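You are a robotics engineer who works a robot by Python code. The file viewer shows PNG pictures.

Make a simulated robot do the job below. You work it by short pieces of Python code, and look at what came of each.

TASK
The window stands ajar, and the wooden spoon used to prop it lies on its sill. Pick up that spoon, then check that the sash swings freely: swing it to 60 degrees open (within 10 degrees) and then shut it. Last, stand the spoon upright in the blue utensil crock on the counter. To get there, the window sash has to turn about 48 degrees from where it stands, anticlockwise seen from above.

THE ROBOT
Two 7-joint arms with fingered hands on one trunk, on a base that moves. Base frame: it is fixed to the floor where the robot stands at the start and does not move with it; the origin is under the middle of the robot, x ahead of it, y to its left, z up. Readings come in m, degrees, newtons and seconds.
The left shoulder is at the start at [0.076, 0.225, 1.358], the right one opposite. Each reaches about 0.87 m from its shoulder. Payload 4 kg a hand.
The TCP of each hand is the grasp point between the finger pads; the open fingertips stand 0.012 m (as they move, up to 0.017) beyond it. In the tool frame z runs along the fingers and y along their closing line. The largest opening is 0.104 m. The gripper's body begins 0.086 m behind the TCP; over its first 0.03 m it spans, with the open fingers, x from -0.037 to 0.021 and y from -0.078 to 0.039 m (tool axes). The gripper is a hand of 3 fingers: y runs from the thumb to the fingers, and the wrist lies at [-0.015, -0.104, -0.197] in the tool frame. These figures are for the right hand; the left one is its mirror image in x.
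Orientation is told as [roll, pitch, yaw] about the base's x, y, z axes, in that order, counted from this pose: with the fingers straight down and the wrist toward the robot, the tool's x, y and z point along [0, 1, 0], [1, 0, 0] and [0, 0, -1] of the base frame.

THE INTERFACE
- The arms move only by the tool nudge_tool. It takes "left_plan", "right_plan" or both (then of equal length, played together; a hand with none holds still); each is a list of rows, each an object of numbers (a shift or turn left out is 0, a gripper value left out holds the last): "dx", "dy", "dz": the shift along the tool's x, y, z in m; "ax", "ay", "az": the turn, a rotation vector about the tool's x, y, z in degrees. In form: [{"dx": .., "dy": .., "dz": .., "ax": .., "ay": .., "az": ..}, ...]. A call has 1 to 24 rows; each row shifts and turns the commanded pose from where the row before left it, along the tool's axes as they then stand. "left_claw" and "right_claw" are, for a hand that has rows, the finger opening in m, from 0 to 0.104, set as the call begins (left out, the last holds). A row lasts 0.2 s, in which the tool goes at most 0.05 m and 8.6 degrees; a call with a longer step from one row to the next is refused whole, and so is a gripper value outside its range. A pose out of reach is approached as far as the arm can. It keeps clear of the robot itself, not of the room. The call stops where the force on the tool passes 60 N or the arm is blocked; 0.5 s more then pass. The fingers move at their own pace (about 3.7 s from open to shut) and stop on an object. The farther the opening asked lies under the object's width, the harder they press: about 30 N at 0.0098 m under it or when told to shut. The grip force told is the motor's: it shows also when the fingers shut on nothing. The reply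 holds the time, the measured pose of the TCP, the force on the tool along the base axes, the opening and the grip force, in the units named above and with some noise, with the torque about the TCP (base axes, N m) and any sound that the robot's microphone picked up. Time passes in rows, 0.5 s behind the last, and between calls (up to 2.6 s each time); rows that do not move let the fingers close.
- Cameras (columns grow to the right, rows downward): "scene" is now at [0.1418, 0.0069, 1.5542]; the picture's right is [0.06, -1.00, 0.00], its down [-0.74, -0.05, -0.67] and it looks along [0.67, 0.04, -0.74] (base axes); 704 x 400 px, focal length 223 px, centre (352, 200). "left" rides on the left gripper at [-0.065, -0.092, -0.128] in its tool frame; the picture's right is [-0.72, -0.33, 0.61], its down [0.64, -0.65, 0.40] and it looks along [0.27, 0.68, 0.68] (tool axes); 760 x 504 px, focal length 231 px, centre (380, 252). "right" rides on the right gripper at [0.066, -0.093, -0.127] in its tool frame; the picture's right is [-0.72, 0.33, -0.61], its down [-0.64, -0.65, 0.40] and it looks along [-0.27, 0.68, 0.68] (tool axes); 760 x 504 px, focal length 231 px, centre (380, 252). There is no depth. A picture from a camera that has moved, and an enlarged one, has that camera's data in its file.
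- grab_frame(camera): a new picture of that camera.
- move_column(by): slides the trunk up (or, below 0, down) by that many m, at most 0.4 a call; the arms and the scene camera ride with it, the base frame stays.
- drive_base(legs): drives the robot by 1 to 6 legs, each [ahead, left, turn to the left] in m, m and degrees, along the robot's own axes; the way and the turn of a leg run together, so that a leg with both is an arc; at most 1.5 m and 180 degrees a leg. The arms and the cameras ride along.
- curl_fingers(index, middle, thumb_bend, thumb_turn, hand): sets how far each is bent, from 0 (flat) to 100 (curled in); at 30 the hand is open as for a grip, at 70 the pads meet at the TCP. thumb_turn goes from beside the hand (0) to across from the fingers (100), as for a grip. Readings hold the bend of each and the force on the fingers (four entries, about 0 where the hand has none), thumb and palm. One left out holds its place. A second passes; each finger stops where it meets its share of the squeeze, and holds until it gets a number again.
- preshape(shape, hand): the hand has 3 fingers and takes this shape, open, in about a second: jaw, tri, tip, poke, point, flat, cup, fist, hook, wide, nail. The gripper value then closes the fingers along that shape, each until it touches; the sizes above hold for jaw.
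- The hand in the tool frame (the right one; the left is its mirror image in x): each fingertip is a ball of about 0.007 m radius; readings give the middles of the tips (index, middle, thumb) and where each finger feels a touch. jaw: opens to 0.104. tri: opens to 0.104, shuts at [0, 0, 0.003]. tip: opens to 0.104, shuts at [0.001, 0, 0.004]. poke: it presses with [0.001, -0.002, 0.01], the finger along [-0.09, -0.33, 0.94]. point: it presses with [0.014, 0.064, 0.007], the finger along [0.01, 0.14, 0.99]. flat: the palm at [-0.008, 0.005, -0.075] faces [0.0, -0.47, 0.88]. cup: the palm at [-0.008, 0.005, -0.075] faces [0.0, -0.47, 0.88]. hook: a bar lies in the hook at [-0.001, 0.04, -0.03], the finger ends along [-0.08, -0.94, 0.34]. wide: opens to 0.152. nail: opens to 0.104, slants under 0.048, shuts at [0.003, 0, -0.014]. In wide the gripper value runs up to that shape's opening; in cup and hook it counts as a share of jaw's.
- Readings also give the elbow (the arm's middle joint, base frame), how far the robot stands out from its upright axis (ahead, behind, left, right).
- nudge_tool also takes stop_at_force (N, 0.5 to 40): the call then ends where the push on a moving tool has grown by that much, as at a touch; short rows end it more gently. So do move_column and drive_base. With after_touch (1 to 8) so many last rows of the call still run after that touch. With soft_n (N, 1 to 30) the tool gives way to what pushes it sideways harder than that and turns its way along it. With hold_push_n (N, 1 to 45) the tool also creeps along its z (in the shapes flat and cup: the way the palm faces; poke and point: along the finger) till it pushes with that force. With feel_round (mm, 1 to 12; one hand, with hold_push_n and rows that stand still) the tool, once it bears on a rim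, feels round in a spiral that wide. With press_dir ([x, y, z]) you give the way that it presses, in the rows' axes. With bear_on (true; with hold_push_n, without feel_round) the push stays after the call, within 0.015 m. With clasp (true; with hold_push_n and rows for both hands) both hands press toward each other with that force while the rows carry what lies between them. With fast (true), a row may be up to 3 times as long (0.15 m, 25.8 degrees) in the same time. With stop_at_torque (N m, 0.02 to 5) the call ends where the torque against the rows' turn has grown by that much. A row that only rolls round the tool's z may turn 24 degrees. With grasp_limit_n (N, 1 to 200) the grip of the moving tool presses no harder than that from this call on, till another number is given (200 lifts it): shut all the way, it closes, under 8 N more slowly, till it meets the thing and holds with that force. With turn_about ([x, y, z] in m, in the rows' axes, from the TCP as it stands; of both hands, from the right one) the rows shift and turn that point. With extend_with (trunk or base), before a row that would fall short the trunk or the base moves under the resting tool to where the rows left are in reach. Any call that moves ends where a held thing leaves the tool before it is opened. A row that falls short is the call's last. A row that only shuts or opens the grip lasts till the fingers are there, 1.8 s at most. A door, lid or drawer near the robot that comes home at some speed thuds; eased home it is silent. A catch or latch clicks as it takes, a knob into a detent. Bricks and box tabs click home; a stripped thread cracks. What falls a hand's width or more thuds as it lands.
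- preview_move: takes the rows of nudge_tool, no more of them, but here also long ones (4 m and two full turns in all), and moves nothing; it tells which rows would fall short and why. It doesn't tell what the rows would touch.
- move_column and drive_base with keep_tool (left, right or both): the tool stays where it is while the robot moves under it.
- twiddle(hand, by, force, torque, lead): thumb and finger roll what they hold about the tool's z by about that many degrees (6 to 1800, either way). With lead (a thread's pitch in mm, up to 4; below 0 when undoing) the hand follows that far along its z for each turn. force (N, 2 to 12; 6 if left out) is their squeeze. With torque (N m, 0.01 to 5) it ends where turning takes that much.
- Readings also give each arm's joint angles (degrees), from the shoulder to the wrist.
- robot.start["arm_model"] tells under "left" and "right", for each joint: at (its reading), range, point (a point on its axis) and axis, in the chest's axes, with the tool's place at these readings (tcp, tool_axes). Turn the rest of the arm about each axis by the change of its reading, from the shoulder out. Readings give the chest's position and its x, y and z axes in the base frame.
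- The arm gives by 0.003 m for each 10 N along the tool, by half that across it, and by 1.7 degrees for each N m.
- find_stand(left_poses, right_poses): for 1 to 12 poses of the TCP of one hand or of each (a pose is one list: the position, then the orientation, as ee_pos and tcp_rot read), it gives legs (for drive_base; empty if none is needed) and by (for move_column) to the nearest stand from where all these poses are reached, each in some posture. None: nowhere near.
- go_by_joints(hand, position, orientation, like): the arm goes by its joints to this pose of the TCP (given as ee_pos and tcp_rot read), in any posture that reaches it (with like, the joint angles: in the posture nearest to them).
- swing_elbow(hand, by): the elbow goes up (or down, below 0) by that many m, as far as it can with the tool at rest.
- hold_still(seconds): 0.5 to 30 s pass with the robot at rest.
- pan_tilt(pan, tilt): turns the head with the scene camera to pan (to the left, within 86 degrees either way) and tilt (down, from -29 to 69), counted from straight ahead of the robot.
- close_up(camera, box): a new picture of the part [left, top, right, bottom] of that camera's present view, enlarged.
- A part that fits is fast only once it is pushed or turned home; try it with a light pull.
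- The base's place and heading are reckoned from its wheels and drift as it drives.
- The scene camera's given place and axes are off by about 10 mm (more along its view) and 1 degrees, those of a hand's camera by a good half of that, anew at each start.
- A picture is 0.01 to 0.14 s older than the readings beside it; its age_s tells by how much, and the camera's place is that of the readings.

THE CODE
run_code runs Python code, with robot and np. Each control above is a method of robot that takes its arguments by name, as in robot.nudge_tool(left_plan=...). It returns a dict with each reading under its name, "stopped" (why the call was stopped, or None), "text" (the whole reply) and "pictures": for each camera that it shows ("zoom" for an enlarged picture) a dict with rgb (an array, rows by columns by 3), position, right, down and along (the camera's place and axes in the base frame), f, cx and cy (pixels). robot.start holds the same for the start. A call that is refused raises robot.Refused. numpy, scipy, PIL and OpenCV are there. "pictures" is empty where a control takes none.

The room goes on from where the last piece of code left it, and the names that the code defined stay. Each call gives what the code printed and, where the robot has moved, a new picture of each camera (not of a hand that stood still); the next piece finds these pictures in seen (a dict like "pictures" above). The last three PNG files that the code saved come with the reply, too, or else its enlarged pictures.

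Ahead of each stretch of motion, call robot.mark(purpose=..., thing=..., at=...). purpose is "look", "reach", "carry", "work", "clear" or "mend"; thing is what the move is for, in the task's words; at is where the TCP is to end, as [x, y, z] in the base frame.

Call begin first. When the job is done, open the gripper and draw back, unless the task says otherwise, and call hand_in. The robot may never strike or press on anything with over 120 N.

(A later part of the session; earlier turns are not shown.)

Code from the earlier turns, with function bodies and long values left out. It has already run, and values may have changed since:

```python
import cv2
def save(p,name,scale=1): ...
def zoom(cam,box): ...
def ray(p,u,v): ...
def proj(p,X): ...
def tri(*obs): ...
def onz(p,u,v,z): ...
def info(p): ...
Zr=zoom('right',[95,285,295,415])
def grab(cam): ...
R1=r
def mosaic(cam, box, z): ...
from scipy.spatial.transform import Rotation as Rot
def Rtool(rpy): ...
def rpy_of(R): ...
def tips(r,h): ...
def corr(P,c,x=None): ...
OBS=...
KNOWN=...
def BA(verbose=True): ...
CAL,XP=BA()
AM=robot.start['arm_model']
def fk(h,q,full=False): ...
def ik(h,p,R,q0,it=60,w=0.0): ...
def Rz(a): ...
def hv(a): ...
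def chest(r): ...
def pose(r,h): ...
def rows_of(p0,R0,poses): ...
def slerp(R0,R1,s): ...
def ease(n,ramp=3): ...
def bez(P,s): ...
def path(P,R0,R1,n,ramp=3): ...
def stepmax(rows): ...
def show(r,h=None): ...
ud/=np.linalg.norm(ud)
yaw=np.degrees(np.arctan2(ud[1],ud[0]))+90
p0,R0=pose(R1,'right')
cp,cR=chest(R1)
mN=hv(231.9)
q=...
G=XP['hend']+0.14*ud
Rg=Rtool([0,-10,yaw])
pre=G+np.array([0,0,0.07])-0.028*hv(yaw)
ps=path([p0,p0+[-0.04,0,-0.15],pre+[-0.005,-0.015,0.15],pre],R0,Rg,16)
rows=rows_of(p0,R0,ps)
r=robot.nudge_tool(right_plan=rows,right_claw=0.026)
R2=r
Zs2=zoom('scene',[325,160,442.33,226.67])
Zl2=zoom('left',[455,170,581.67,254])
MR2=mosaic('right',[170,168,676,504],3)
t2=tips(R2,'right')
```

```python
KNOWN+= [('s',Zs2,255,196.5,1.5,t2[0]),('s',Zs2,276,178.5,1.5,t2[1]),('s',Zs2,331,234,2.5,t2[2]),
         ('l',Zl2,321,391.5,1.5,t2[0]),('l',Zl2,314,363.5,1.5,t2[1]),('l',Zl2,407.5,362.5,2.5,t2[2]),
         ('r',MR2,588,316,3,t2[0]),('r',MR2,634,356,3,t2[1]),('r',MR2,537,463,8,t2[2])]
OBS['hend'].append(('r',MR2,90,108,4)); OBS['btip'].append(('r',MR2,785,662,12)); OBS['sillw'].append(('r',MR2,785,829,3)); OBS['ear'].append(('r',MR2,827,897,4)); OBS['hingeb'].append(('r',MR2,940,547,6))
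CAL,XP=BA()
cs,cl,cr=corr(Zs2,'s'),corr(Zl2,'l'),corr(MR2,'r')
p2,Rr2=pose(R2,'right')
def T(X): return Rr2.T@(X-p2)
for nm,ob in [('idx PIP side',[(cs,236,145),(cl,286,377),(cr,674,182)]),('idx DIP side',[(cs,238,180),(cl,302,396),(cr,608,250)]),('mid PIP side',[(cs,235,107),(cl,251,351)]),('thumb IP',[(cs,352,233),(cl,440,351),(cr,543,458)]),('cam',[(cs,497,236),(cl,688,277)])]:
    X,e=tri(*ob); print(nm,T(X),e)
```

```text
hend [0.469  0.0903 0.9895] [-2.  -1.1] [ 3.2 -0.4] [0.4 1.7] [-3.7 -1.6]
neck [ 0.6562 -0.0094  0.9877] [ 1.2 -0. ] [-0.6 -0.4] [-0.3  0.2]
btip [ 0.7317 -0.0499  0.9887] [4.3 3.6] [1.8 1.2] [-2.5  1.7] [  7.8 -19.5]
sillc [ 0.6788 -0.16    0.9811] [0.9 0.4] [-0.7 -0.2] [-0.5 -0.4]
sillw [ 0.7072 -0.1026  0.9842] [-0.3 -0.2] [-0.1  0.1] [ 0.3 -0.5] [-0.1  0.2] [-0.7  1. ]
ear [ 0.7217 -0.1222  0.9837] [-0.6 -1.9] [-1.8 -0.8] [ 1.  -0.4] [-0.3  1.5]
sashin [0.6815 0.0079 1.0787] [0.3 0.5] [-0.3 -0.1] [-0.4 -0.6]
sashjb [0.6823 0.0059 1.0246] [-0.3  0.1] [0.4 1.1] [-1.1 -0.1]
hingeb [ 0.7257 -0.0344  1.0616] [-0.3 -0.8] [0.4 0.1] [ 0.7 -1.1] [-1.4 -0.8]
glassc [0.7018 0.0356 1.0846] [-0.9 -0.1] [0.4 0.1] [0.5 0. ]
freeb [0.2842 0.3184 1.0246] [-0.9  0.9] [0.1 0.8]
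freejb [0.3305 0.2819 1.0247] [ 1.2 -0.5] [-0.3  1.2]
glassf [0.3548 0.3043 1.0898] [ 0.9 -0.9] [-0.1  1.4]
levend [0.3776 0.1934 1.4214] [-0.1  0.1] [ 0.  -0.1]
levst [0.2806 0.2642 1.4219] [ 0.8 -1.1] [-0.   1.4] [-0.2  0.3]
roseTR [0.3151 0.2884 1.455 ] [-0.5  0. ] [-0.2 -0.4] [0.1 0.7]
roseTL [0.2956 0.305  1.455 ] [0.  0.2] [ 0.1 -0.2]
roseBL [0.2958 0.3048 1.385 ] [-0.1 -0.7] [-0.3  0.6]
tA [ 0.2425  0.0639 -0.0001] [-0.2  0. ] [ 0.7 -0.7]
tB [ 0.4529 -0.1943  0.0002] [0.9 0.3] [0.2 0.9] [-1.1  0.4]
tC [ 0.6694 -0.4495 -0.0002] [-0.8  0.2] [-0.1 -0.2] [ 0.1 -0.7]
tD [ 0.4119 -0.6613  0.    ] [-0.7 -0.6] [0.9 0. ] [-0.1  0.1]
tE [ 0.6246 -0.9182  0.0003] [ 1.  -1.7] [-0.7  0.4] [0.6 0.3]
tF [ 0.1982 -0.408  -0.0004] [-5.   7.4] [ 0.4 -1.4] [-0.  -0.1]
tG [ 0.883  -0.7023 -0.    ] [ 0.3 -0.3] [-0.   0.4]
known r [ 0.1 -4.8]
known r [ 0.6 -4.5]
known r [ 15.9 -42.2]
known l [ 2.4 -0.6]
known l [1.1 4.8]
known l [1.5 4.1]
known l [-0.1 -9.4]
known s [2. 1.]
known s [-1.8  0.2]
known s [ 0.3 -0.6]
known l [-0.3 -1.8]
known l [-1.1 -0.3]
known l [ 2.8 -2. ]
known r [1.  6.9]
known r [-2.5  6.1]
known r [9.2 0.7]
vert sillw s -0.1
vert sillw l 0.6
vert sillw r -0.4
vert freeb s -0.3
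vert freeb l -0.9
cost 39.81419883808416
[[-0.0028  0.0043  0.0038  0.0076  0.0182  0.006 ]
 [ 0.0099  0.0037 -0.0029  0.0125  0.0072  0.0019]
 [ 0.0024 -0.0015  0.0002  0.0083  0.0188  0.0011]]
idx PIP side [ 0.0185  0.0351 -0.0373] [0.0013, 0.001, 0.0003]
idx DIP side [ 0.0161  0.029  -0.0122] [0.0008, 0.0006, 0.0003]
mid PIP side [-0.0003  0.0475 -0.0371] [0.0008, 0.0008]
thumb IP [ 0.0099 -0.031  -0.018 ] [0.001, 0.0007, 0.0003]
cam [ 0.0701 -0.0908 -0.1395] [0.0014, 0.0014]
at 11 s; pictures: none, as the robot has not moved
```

```python
# handle width and line from the near hand camera
for a,b in [((110,92),(88,132)),((290,230),(268,268)),((440,347),(422,378)),((510,400),(495,428))]:
    A=onz(cr,*a,0.989);B=onz(cr,*b,0.989);M=(A+B)/2
    o,d1=ray(cr,*a);o,d2=ray(cr,*b)
    nrm=np.cross(ud,(d1+d2)/2);nrm/=np.linalg.norm(nrm)
    print('s',round((M-XP['hend'])@ud,3),M,'w',round(abs((A-B)@nrm),4),'off',round((M-XP['hend'])@hv(yaw),4))
r=robot.preshape(shape='nail',hand='right'); show(r,'right')
ud=XP['neck']-XP['hend']; ud[2]=0; ud/=np.linalg.norm(ud); yaw=np.degrees(np.arctan2(ud[1],ud[0]))+90
G=XP['hend']+0.145*ud
Rg=Rtool([0,-4,yaw]); mid=G-0.014*hv(yaw); mid[2]=1.008
p0,R0=pose(r,'right')
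ps=path([p0,p0+[0,0,-0.02],mid],R0,Rg,14)
r=robot.nudge_tool(right_plan=rows_of(p0,R0,ps),right_claw=0.022); R3=r; show(r,'right'); print(mid)
Zs3=zoom('scene',[325,165,442.33,231.67]); save(Zs3,'zs2.png',2)
Zl3=zoom('left',[455,180,581.67,264]); save(Zl3,'zl2.png',2)
Zr3=zoom('right',[280,220,470,346]); save(Zr3,'zr3.png',2)
```

```text
s 0.003 [0.472  0.0906 0.989 ] w 0.0121 off 0.0017
s 0.062 [0.524  0.0627 0.989 ] w 0.0126 off 0.0014
s 0.119 [0.5749 0.0361 0.989 ] w 0.011 off 0.0017
s 0.149 [0.6015 0.0229 0.989 ] w 0.0101 off 0.0025
stopped: None t 12.1
  right_ee_pos [0.5802, -0.0024, 1.0552]
  right_tcp_rot [-0.1, -9.8, 62.0]
  right_ft_force [0.4, -0.1, 0.3]
  right_moment [-0.02, -0.01, -0.01]
  right_width 0.0955
  right_grasp_force 0.1
  right_shape nail
  right_bend [31.0, 90.0, 33.0, 98.0]
  right_finger forces [0.0, 0.0, 0.0, 0.0, 0.1, 0.0]
  right_fingertips [[0.0006, 0.0559, 0.0036], [-0.0084, -0.0036, -0.0433], [-0.0001, -0.0575, 0.0024]]
  right_joint angles [52.8, 43.6, -57.8, 97.2, 71.2, -44.0, -5.6]
  right_elbow [0.3323, -0.3882, 1.2393]
  trunk travel left (down, up) [-0.772, 0.168]
  robot x, y, heading [0.0022, 0.0003, -0.2]
  stands out [0.616, 0.327, 0.511, 0.46]
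  chest position [0.0025, 0.0007, 1.3552]
  chest axes [[1.0, 0.0, -0.0019], [0.0, 1.0, -0.0005], [0.0019, 0.0005, 1.0]]
  head pan, tilt [8.0, 50.0]
stopped: None t 15.2
  right_ee_pos [0.5899, 0.0109, 1.0065]
  right_tcp_rot [0.0, -4.0, 62.0]
  right_ft_force [-0.1, 0.2, -0.5]
  right_moment [-0.01, 0.03, 0.01]
  right_width 0.0212
  right_grasp_force 0.1
  right_shape nail
  right_bend [72.0, 93.0, 50.0, 100.0]
  right_finger forces [0.0, 0.1, 0.0, 0.0, 0.0, 0.1]
  right_fingertips [[0.002, 0.017, -0.0135], [-0.009, -0.0037, -0.0472], [0.0016, -0.0198, -0.0151]]
  right_joint angles [55.1, 37.2, -62.4, 87.6, 70.6, -45.3, -7.4]
  right_elbow [0.3478, -0.3523, 1.2307]
  right joints allow a turn about the tool's z of [180.0, -90.0]
  trunk travel left (down, up) [-0.772, 0.168]
  robot x, y, heading [0.0022, 0.0003, -0.2]
  stands out [0.627, 0.327, 0.512, 0.424]
  chest position [0.002, 0.0014, 1.3551]
  chest axes [[1.0, 0.0, -0.002], [0.0, 1.0, -0.0007], [0.002, 0.0007, 1.0]]
  head pan, tilt [8.0, 50.0]
[0.5904 0.0098 1.008 ]
at 15 s; pictures: scene, right, zs2.png, zl2.png, zr3.png
```

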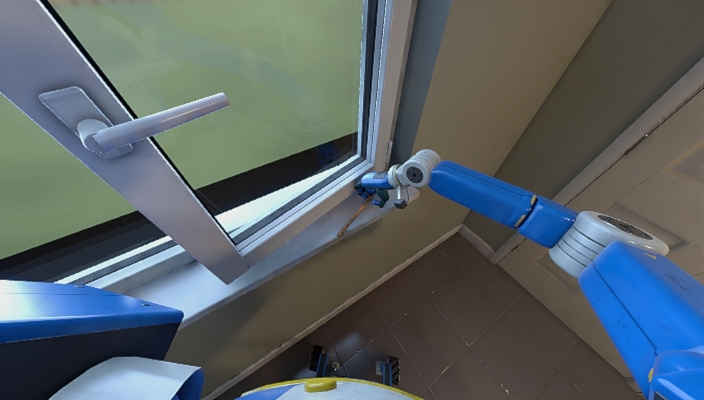

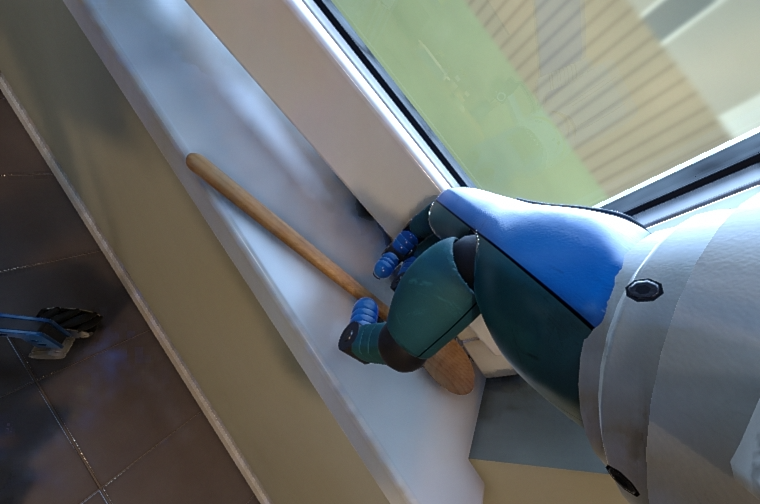

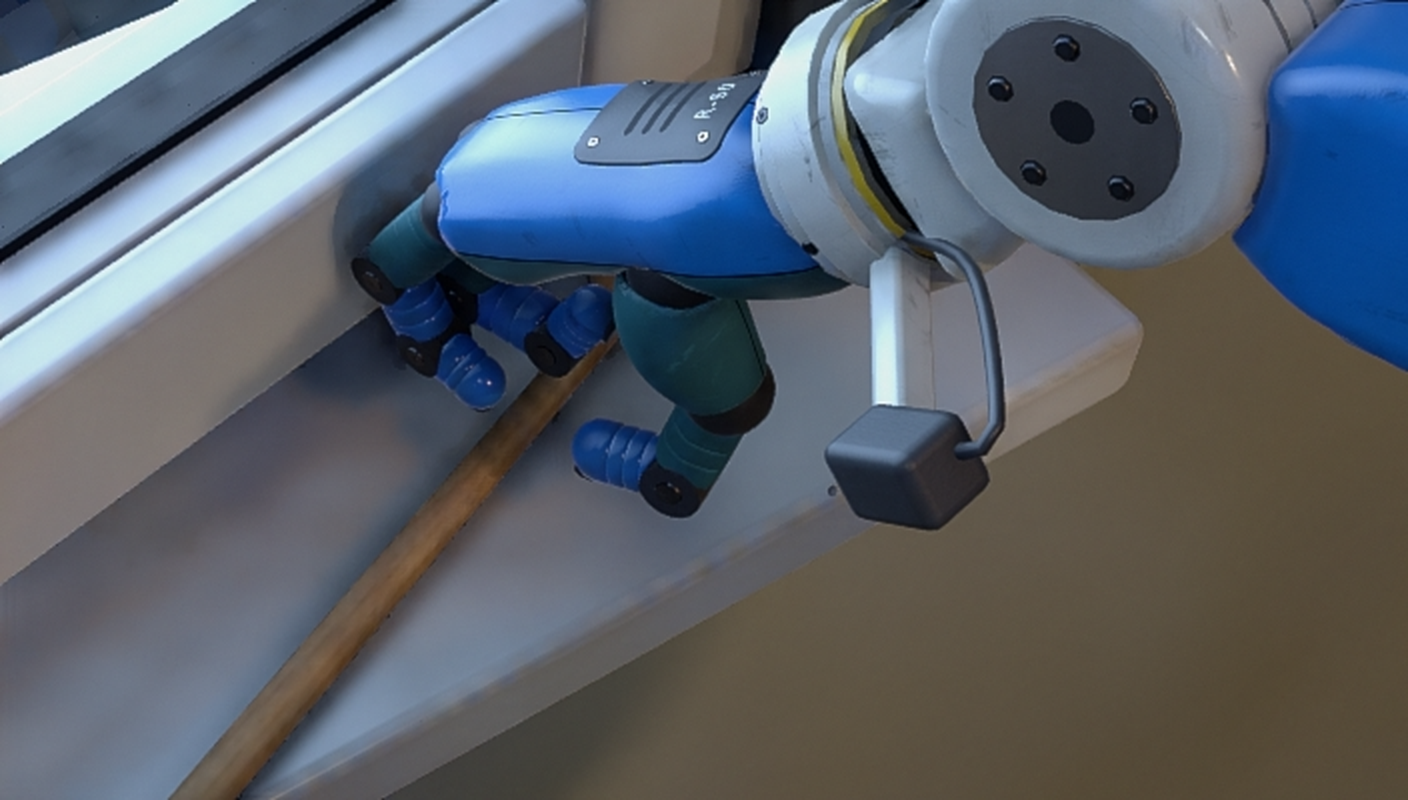

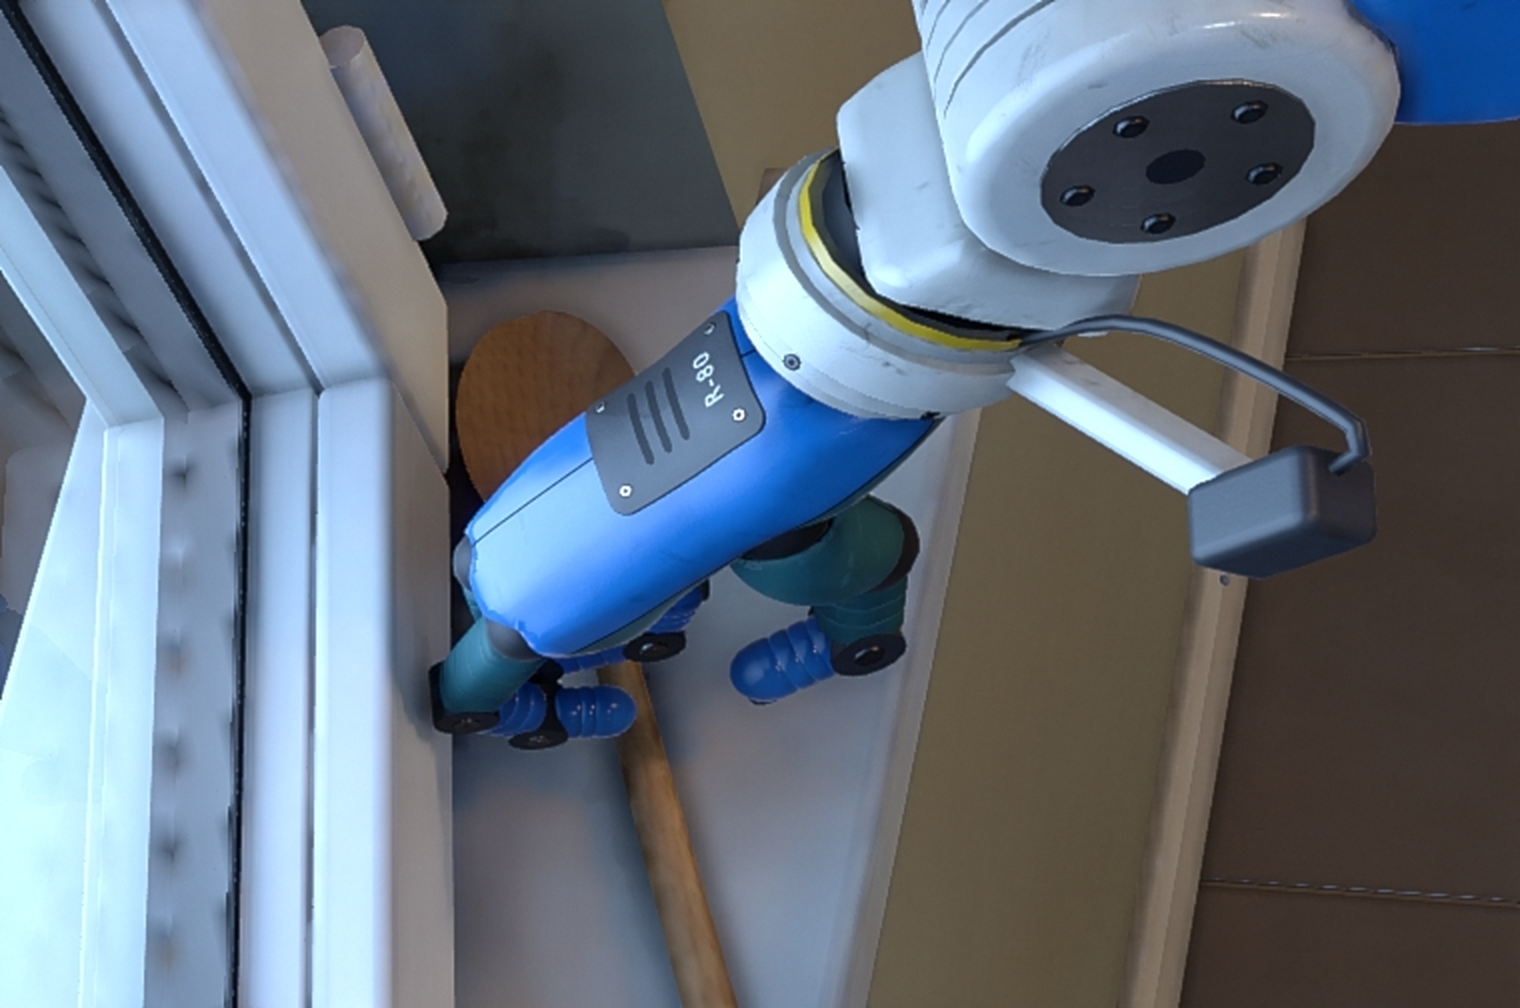

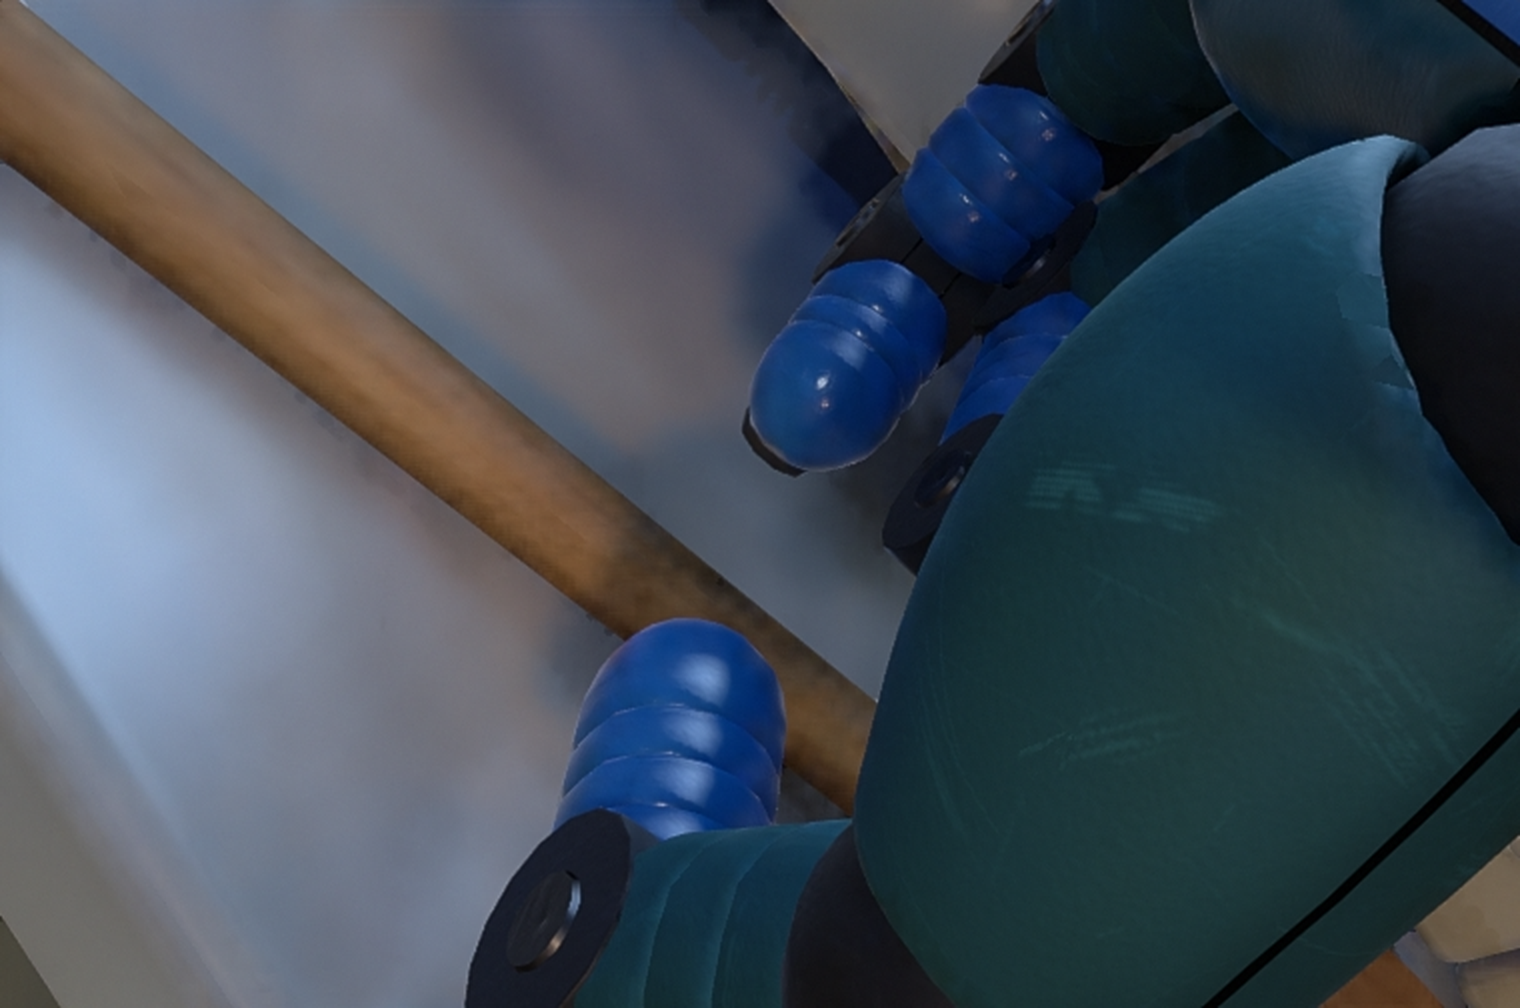

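```python
t3=tips(R3,'right')
KNOWN+= [('s',Zs3,240.5,192,1.5,t3[0]),('s',Zs3,301,224,2,t3[2]),('l',Zl3,305.5,356,1.5,t3[0]),('l',Zl3,380,336,2,t3[2]),
         ('r',Zr3,413,197,3,t3[0]),('r',Zr3,342,357,5,t3[2])]
Rf3=seen['right']
OBS['hend'].append(('r',Rf3,194,161,1.5)); OBS['sillw'].append(('r',Rf3,469.5,458.5,1))
CAL,XP=BA(False)
for n in ['hend','neck','sillw','sillc','sashjb','freejb','freeb','hingeb','levend','levst']: print(n,XP[n])
cs,cl,cr=corr(Zs3,'s'),corr(Zl3,'l'),corr(Zr3,'r')
p3,Rr3=pose(R3,'right')
def T(X): return Rr3.T@(X-p3)
sd=XP['freejb']-XP['sashjb']; sd[2]=0; sd/=np.linalg.norm(sd); mN=np.array([-sd[1],sd[0],0]); print('sash dir',np.degrees(np.arctan2(sd[1],sd[0])))
def D(X): return round(float((X-XP['sashjb'])@mN),4)
for nm,ob in [('idx tip',[(cs,240.5,192),(cl,305.5,356),(cr,413,197)]),('th tip',[(cs,301,224),(cl,380,336),(cr,342,357)]),('idx PIP side',[(cs,186,140),(cl,232,360),(cr,509,17)]),('idx DIP side',[(cs,208,178),(cl,269,369.5),(cr,429,110)]),('thumb IP',[(cs,335,246),(cl,434,327),(cr,272,460)])]:
    X,e=tri(*ob); print(nm,X,T(X),e,D(X))
print(t3, D(p3))
# handle axis as the meet of planes from three views
def plane(P,a,b):
    o,d1=ray(P,*a);o,d2=ray(P,*b);n=np.cross(d1,d2);n/=np.linalg.norm(n);return n,n@o
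pls=[plane(cs,(103,399),(267,204)),plane(cl,(353.5,503),(319,370)),plane(cr,(10,45),(395,352)),plane(corr(MR2,'r'),(279,249),(502,414)),plane(corr(Zr,'r'),(65,409),(509,196))]
for s in (0.05,0.08,0.12,0.15):
    A=np.array([p[0] for p in pls]+[ud]);b=np.array([p[1] for p in pls]+[ud@XP['hend']+s])
    X=np.linalg.lstsq(A,b,rcond=None)[0]; print(s,X,A@X-b,'D',D(X),'tool',T(X))
pls=[plane(cs,(0,292),(186,154)),plane(cl,(226,400),(227,503)),plane(cr,(385,0),(452,84))]
for s in (0.05,0.15):
    A=np.array([p[0] for p in pls]+[ud]);b=np.array([p[1] for p in pls]+[ud@XP['hend']+s])
    X=np.linalg.lstsq(A,b,rcond=None)[0]; print('sash edge',s,X,A@X-b,'D',D(X))
```

```text
cost 48.33123000066688
[[-0.0027  0.0045  0.004   0.0072  0.0182  0.0063]
 [ 0.0097  0.0051 -0.0016  0.0126  0.0064  0.0021]
 [ 0.0026 -0.0015  0.      0.0083  0.019   0.0016]]
hend [0.4688 0.0898 0.9883]
neck [ 0.6557 -0.0096  0.9876]
sillw [ 0.7067 -0.103   0.9837]
sillc [ 0.6782 -0.1601  0.9811]
sashjb [0.6818 0.0056 1.0245]
freejb [0.3302 0.2818 1.0245]
freeb [0.2841 0.3182 1.0245]
hingeb [ 0.7255 -0.0348  1.0606]
levend [0.3775 0.1932 1.4211]
levst [0.2805 0.264  1.4216]
sash dir 141.84189900265085
idx tip [0.5949 0.0259 1.0233] [ 0.0026  0.0167 -0.0156] [0.0004, 0.0005, 0.0004] 0.0377
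th tip [ 0.5798 -0.0058  1.0198] [ 0.0011 -0.0185 -0.0147] [0.0012, 0.0008, 0.0006] 0.0719
idx PIP side [0.6045 0.056  1.0474] [ 0.0083  0.0494 -0.0376] [0.0006, 0.0006, 0.0011] 0.0081
idx DIP side [0.5984 0.0436 1.0276] [ 0.0078  0.0343 -0.0188] [0.0007, 0.0005, 0.0004] 0.0216
thumb IP [ 0.5637 -0.0237  1.0243] [ 0.0069 -0.0415 -0.0208] [0.001, 0.0007, 0.0009] 0.0959
[[ 0.5957  0.026   1.0212]
 [ 0.5946  0.0005  1.0533]
 [ 0.5787 -0.0067  1.0202]] 0.0526
0.05 [0.5135 0.0673 0.9872] [-0.001   0.0014 -0.0001  0.0006 -0.0008  0.    ] D 0.0554 tool [0.094  0.0125 0.0202]
0.08 [0.5399 0.0531 0.9878] [-0.0008  0.0013 -0.0003  0.0007 -0.0009  0.    ] D 0.0503 tool [0.064  0.0124 0.0196]
0.12 [0.5751 0.0341 0.9887] [-0.0005  0.0012 -0.0005  0.0008 -0.0009  0.    ] D 0.0435 tool [0.024  0.0122 0.0187]
0.15 [0.6015 0.0198 0.9893] [-0.0003  0.0011 -0.0007  0.0009 -0.0009 -0.    ] D 0.0384 tool [-0.006   0.0121  0.0181]
sash edge 0.05 [0.5398 0.1167 1.0256] [-0.0011 -0.0006  0.0005  0.    ] D 0.0003
sash edge 0.15 [0.6209 0.0564 1.0192] [ 0.0005  0.0003 -0.0002 -0.    ] D -0.0024
at 15 s; pictures: none, as the robot has not moved
```

```python
p0,R0=pose(R3,'right')
e=p0+0.078*sd+0.001*mN; e[2]=0.983
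ps=path([p0,p0+0.04*sd+0.004*mN+[0,0,-0.004],e+[0,0,0.018],e],R0,R0,9,ramp=1)
ps+=[(e+[0,0,-0.002*k],R0) for k in range(1,7)]
robot.mark(purpose="reach", thing="wooden spoon", at=[float(e[0]),float(e[1]),0.978])
r=robot.nudge_tool(right_plan=rows_of(p0,R0,ps),stop_at_force=2.0); R4=r; show(r,'right'); print(e,D(np.array(r['right_ee_pos'])))
Zs4=zoom('scene',[305,175,422.33,241.67]); save(Zs4,'zs2.png',1.5)
Zl4=zoom('left',[440,196,592,297]); save(Zl4,'zl2.png',1.5)
Zr4=zoom('right',[280,220,470,346]); save(Zr4,'zr3.png',1.5)
```

```text
stopped: stopped in row 15 (right hand): the force on the tool changed by as much as was asked; the commanded pose now lies on the row's line, as far along as the tool got t 20.5
  right_ee_pos [0.5291, 0.0585, 0.9749]
  right_tcp_rot [0.1, -4.0, 62.1]
  right_ft_force [0.5, -0.1, 1.1]
  right_moment [-0.02, -0.02, 0.0]
  right_width 0.0212
  right_grasp_force 0.1
  right_shape nail
  right_bend [72.0, 93.0, 50.0, 100.0]
  right_finger forces [0.1, 0.0, 0.1, 0.0, 0.7, 0.1]
  right_fingertips [[0.002, 0.017, -0.0135], [-0.009, -0.0037, -0.0472], [0.0016, -0.0198, -0.0151]]
  right_touch [None, None, [0.0018, -0.0183, -0.0062]]
  right_joint angles [50.4, 33.0, -65.5, 95.1, 54.3, -45.8, 7.1]
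  right_elbow [0.3374, -0.3383, 1.199]
  right joints allow a turn about the tool's z of [120.0, -160.0]
  trunk travel left (down, up) [-0.772, 0.168]
  robot x, y, heading [0.0022, 0.0003, -0.2]
  stands out [0.566, 0.327, 0.512, 0.405]
  chest position [0.0021, 0.0016, 1.3551]
  chest axes [[1.0, 0.0, -0.0021], [0.0, 1.0, -0.0008], [0.0021, 0.0008, 1.0]]
  head pan, tilt [8.0, 50.0]
  stopped in row 15 (right hand) the force on the tool changed by as much as was asked; the commanded pose now lies on the row's line, as far along as the tool got
[0.528  0.0583 0.983 ] 0.0527
at 21 s; pictures: scene, right, zs2.png, zl2.png, zr3.png
```

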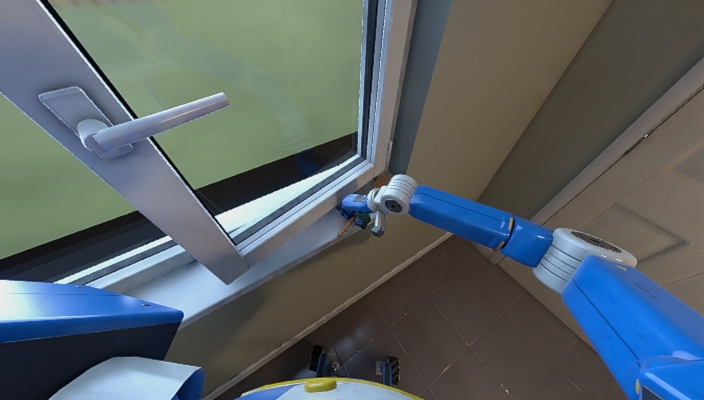

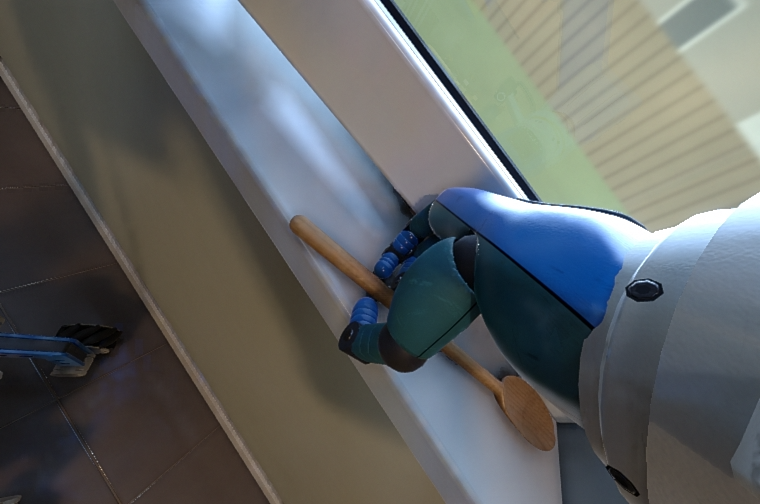

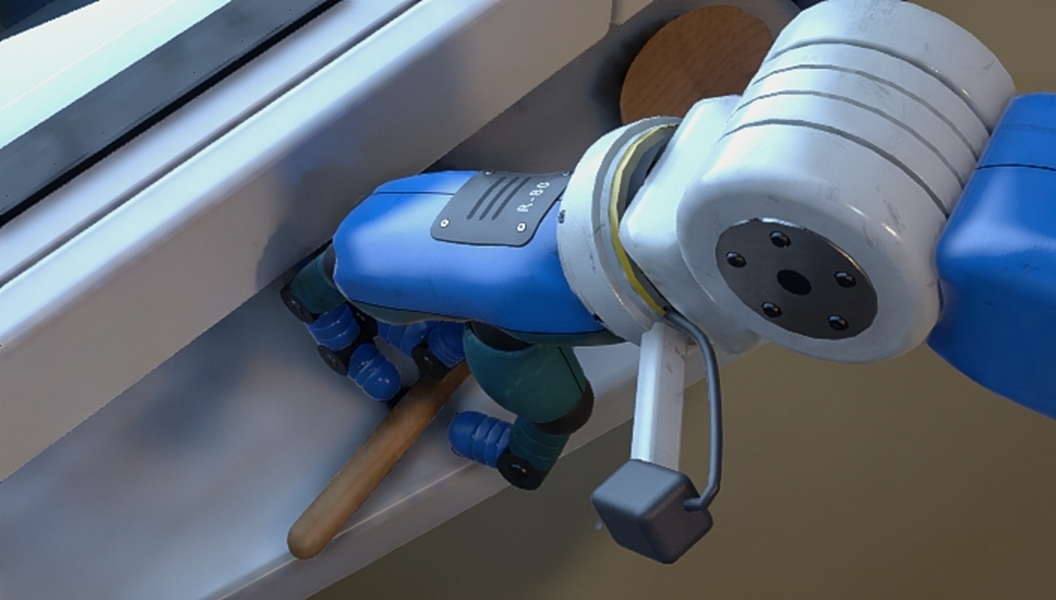

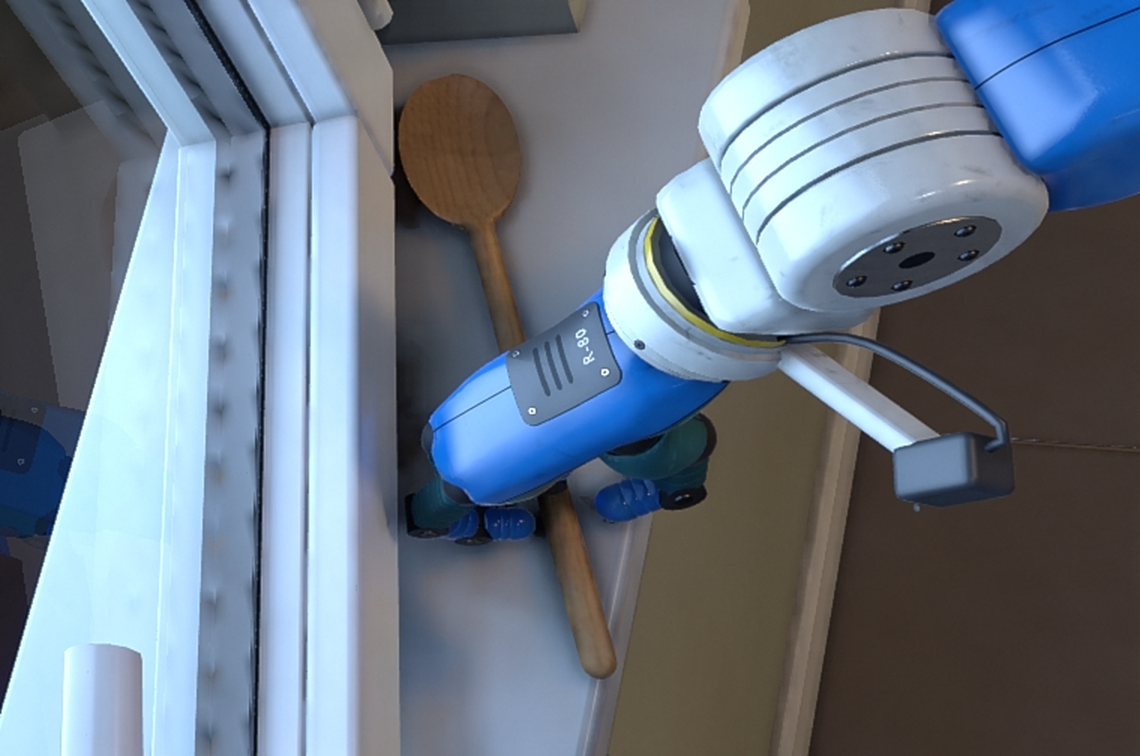

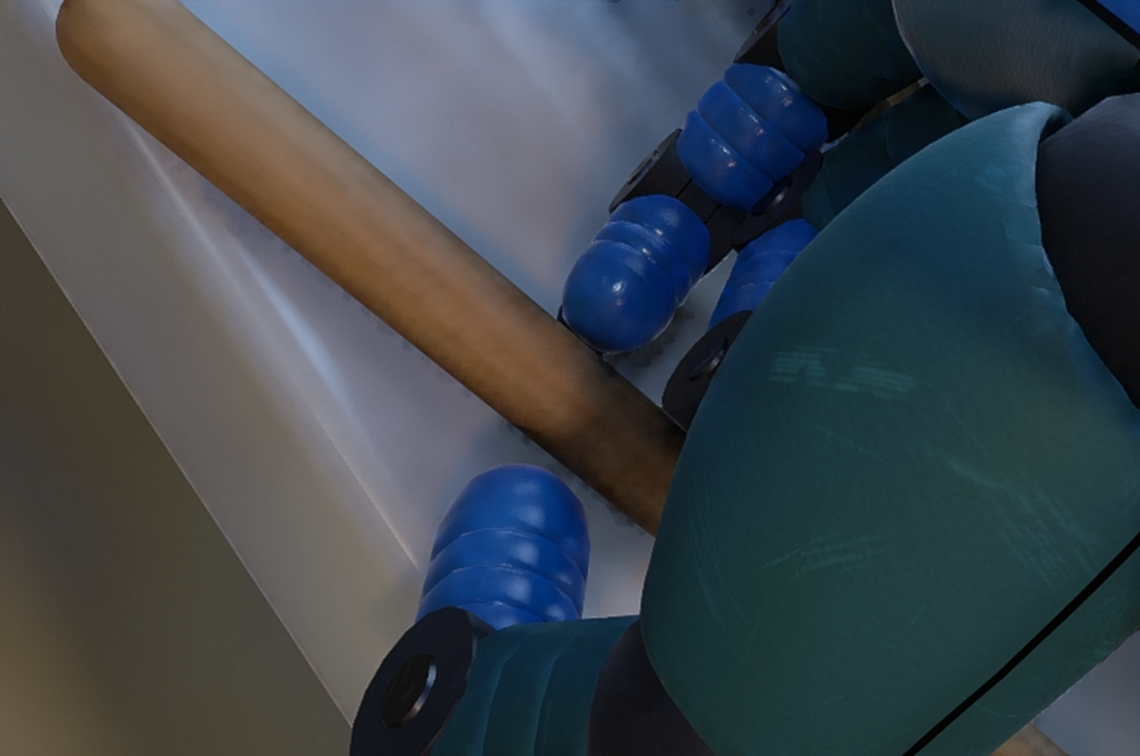

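```python
p0,R0=pose(R4,'right')
e=p0-0.098*sd+0.001*mN; e[2]=0.9765
Rg=Rtool([0,-1,70])
ps=[(p0+[0,0,0.002],R0)]+path([p0+[0,0,0.002],p0-0.02*sd+0.014*mN+[0,0,0.002],e+0.035*sd+0.008*mN,e],R0,Rg,12,ramp=2)
robot.mark(purpose="reach", thing="wooden spoon", at=[float(v) for v in e])
r=robot.nudge_tool(right_plan=rows_of(p0,R0,ps)); R5=r; show(r,'right'); print(e,D(np.array(r['right_ee_pos'])))
Zs4=zoom('scene',[315,170,432.33,246.67]); save(Zs4,'zs2.png',1.5)
Zl4=zoom('left',[440,196,592,297]); save(Zl4,'zl2.png',1.5)
Zr4=zoom('right',[280,220,470,346]); save(Zr4,'zr3.png',1.5)
```

```text
stopped: None t 23.7
  right_ee_pos [0.6044, -0.0026, 0.9761]
  right_tcp_rot [0.0, -1.2, 70.0]
  right_ft_force [0.6, 0.5, 0.6]
  right_moment [-0.01, 0.0, -0.02]
  right_width 0.0212
  right_grasp_force 0.1
  right_shape nail
  right_bend [72.0, 93.0, 50.0, 100.0]
  right_finger forces [0.0, 0.0, 0.0, 0.1, 0.0, 0.1]
  right_fingertips [[0.002, 0.017, -0.0135], [-0.009, -0.0037, -0.0472], [0.0016, -0.0198, -0.0151]]
  right_joint angles [55.7, 33.8, -62.9, 76.4, 82.1, -47.2, -27.6]
  right_elbow [0.3563, -0.3342, 1.2302]
  right joints allow a turn about the tool's z of [170.0, -60.0]
  trunk travel left (down, up) [-0.772, 0.168]
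  robot x, y, heading [0.0022, 0.0003, -0.2]
  stands out [0.647, 0.327, 0.512, 0.408]
  chest position [0.002, 0.0014, 1.3551]
  chest axes [[1.0, 0.0, -0.002], [0.0, 1.0, -0.0006], [0.002, 0.0006, 1.0]]
  head pan, tilt [8.0, 50.0]
[ 0.6055 -0.0028  0.9765] 0.0542
at 24 s; pictures: scene, right, zs2.png, zl2.png, zr3.png
```

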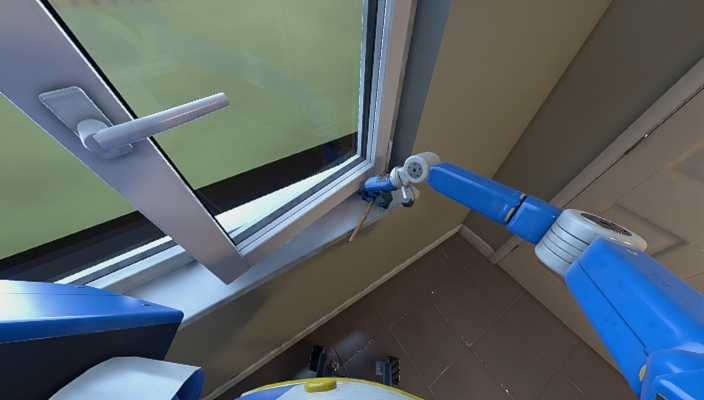

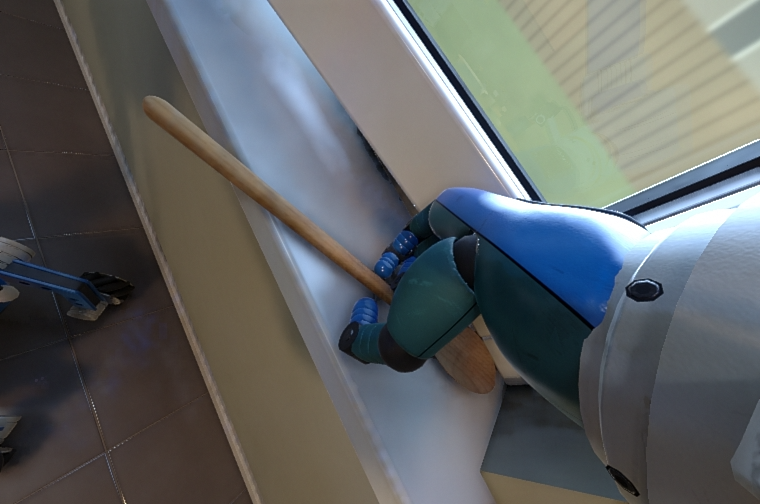

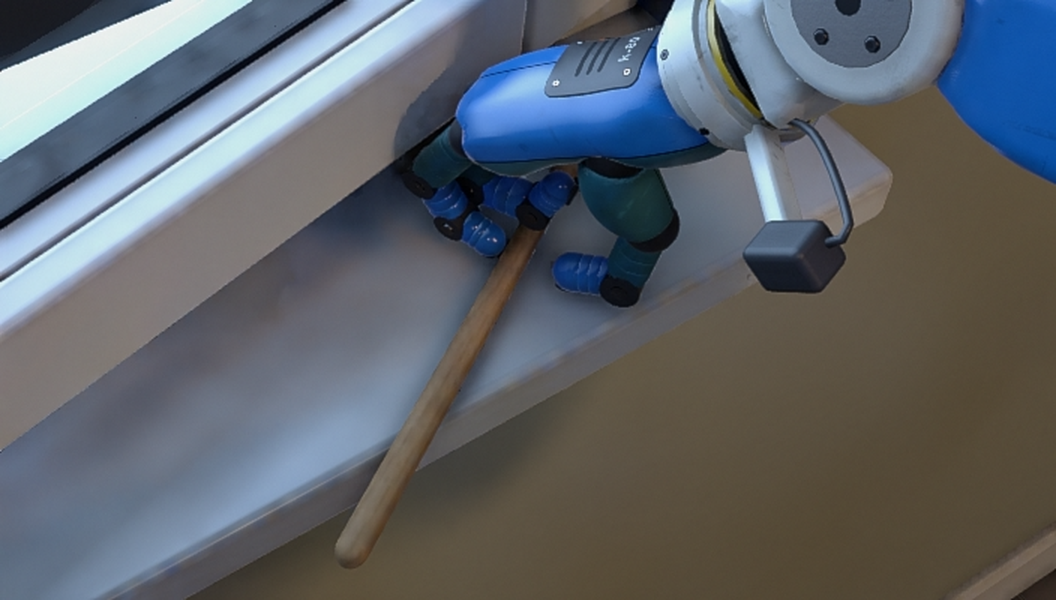

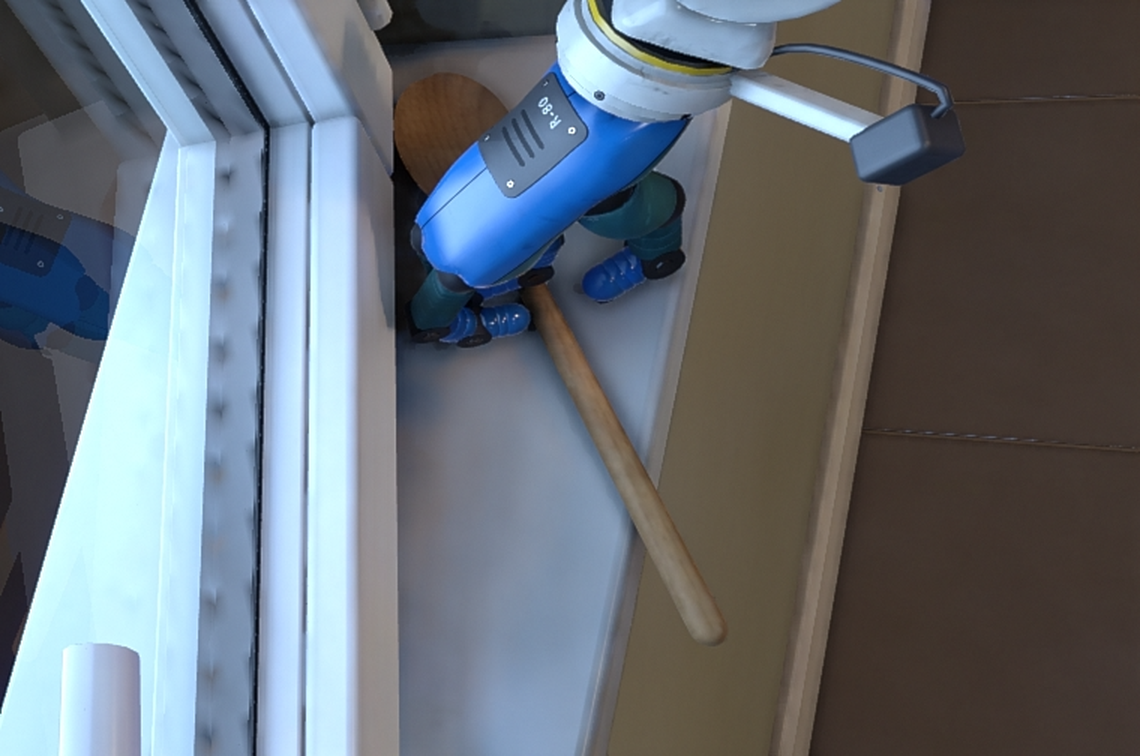

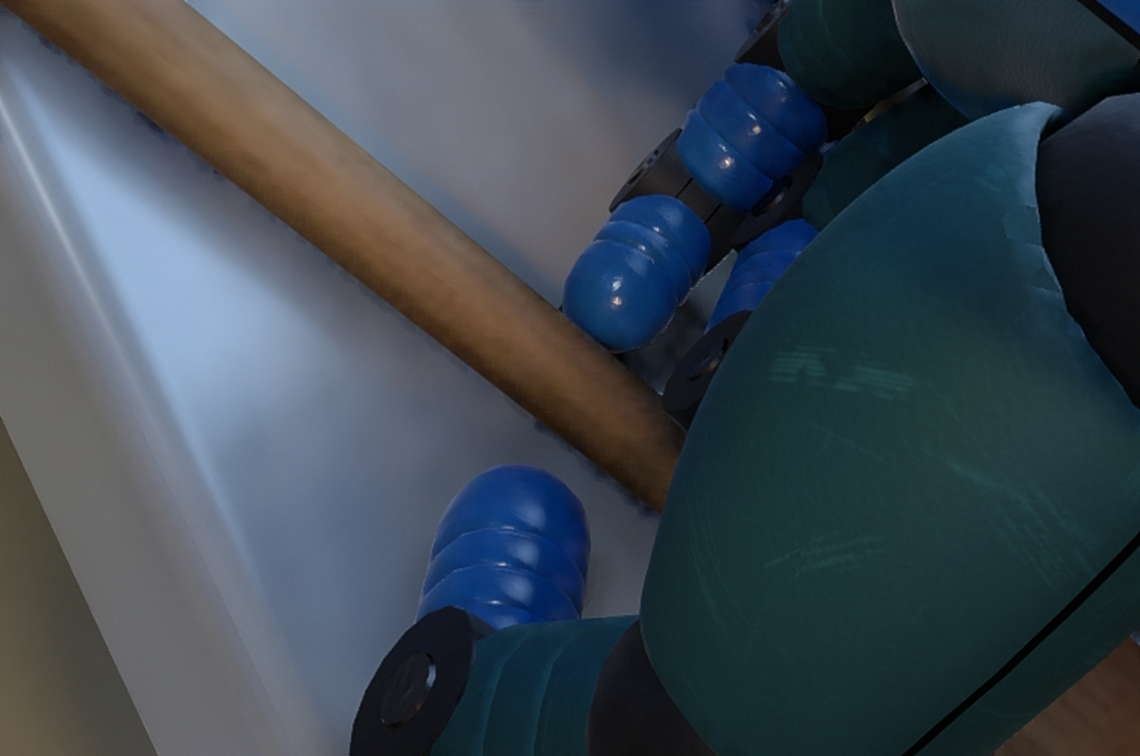

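```python
robot.mark(purpose="reach", thing="wooden spoon", at=[0.6044,-0.0026,0.974])
Z0=dict(dx=0,dy=0,dz=0)
r=robot.nudge_tool(right_plan=[Z0]*3,hold_push_n=3); show(r,'right')
r=robot.nudge_tool(right_plan=[Z0]*10,right_claw=0.0,grasp_limit_n=6,hold_push_n=3); show(r,'right'); R6=r
Zs4=zoom('scene',[315,170,432.33,246.67]); save(Zs4,'zs2.png',1.5)
Zr4=zoom('right',[280,220,470,346]); save(Zr4,'zr3.png',1.5)
```

```text
stopped: None t 24.5
  right_ee_pos [0.6042, -0.0032, 0.9737]
  right_tcp_rot [-0.1, -1.3, 69.7]
  right_ft_force [0.0, -0.6, 1.8]
  right_mean force [0.26, 0.07, -0.07]
  right_moment [0.0, 0.02, -0.01]
  right_width 0.0212
  right_grasp_force 0.1
  right_shape nail
  right_bend [72.0, 93.0, 50.0, 100.0]
  right_finger forces [0.1, 0.1, 0.0, 0.0, 1.3, 0.0]
  right_fingertips [[0.002, 0.017, -0.0135], [-0.009, -0.0037, -0.0472], [0.0016, -0.0198, -0.0151]]
  right_touch [None, None, [0.0024, -0.0191, -0.0072]]
  right_joint angles [55.5, 33.6, -62.9, 76.1, 82.0, -47.0, -27.8]
  right_elbow [0.3537, -0.3342, 1.224]
  right joints allow a turn about the tool's z of [170.0, -60.0]
  trunk travel left (down, up) [-0.772, 0.168]
  robot x, y, heading [0.0022, 0.0003, -0.2]
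  stands out [0.647, 0.327, 0.512, 0.407]
  chest position [0.002, 0.0014, 1.3551]
  chest axes [[1.0, 0.0, -0.002], [0.0, 1.0, -0.0007], [0.002, 0.0007, 1.0]]
  head pan, tilt [8.0, 50.0]
stopped: None t 27.5
  right_ee_pos [0.6043, -0.003, 0.9723]
  right_tcp_rot [0.1, -1.3, 69.8]
  right_ft_force [0.5, -0.3, 2.8]
  right_mean force [0.69, -0.25, 3.07]
  right_moment [0.03, 0.04, 0.0]
  right_width 0.0065
  right_grasp_force 6.1
  right_shape nail
  right_bend [75.0, 100.0, 50.0, 100.0]
  right_finger forces [7.9, 0.1, 0.1, 0.0, 5.4, 0.0]
  right_fingertips [[0.0037, 0.0088, -0.0141], [-0.0095, -0.0036, -0.059], [0.0032, -0.0133, -0.0152]]
  right_touch [[0.0046, 0.0068, -0.0111], None, [0.0038, -0.0071, -0.0151]]
  right_joint angles [55.4, 33.5, -62.8, 76.0, 82.0, -46.9, -27.9]
  right_elbow [0.3504, -0.3321, 1.2248]
  right joints allow a turn about the tool's z of [170.0, -60.0]
  trunk travel left (down, up) [-0.772, 0.168]
  robot x, y, heading [0.0022, 0.0003, -0.2]
  stands out [0.646, 0.327, 0.512, 0.407]
  chest position [0.0015, 0.0012, 1.3552]
  chest axes [[1.0, 0.0, -0.0016], [0.0, 1.0, -0.0005], [0.0016, 0.0005, 1.0]]
  head pan, tilt [8.0, 50.0]
at 28 s; pictures: scene, right, zs2.png, zr3.png
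```

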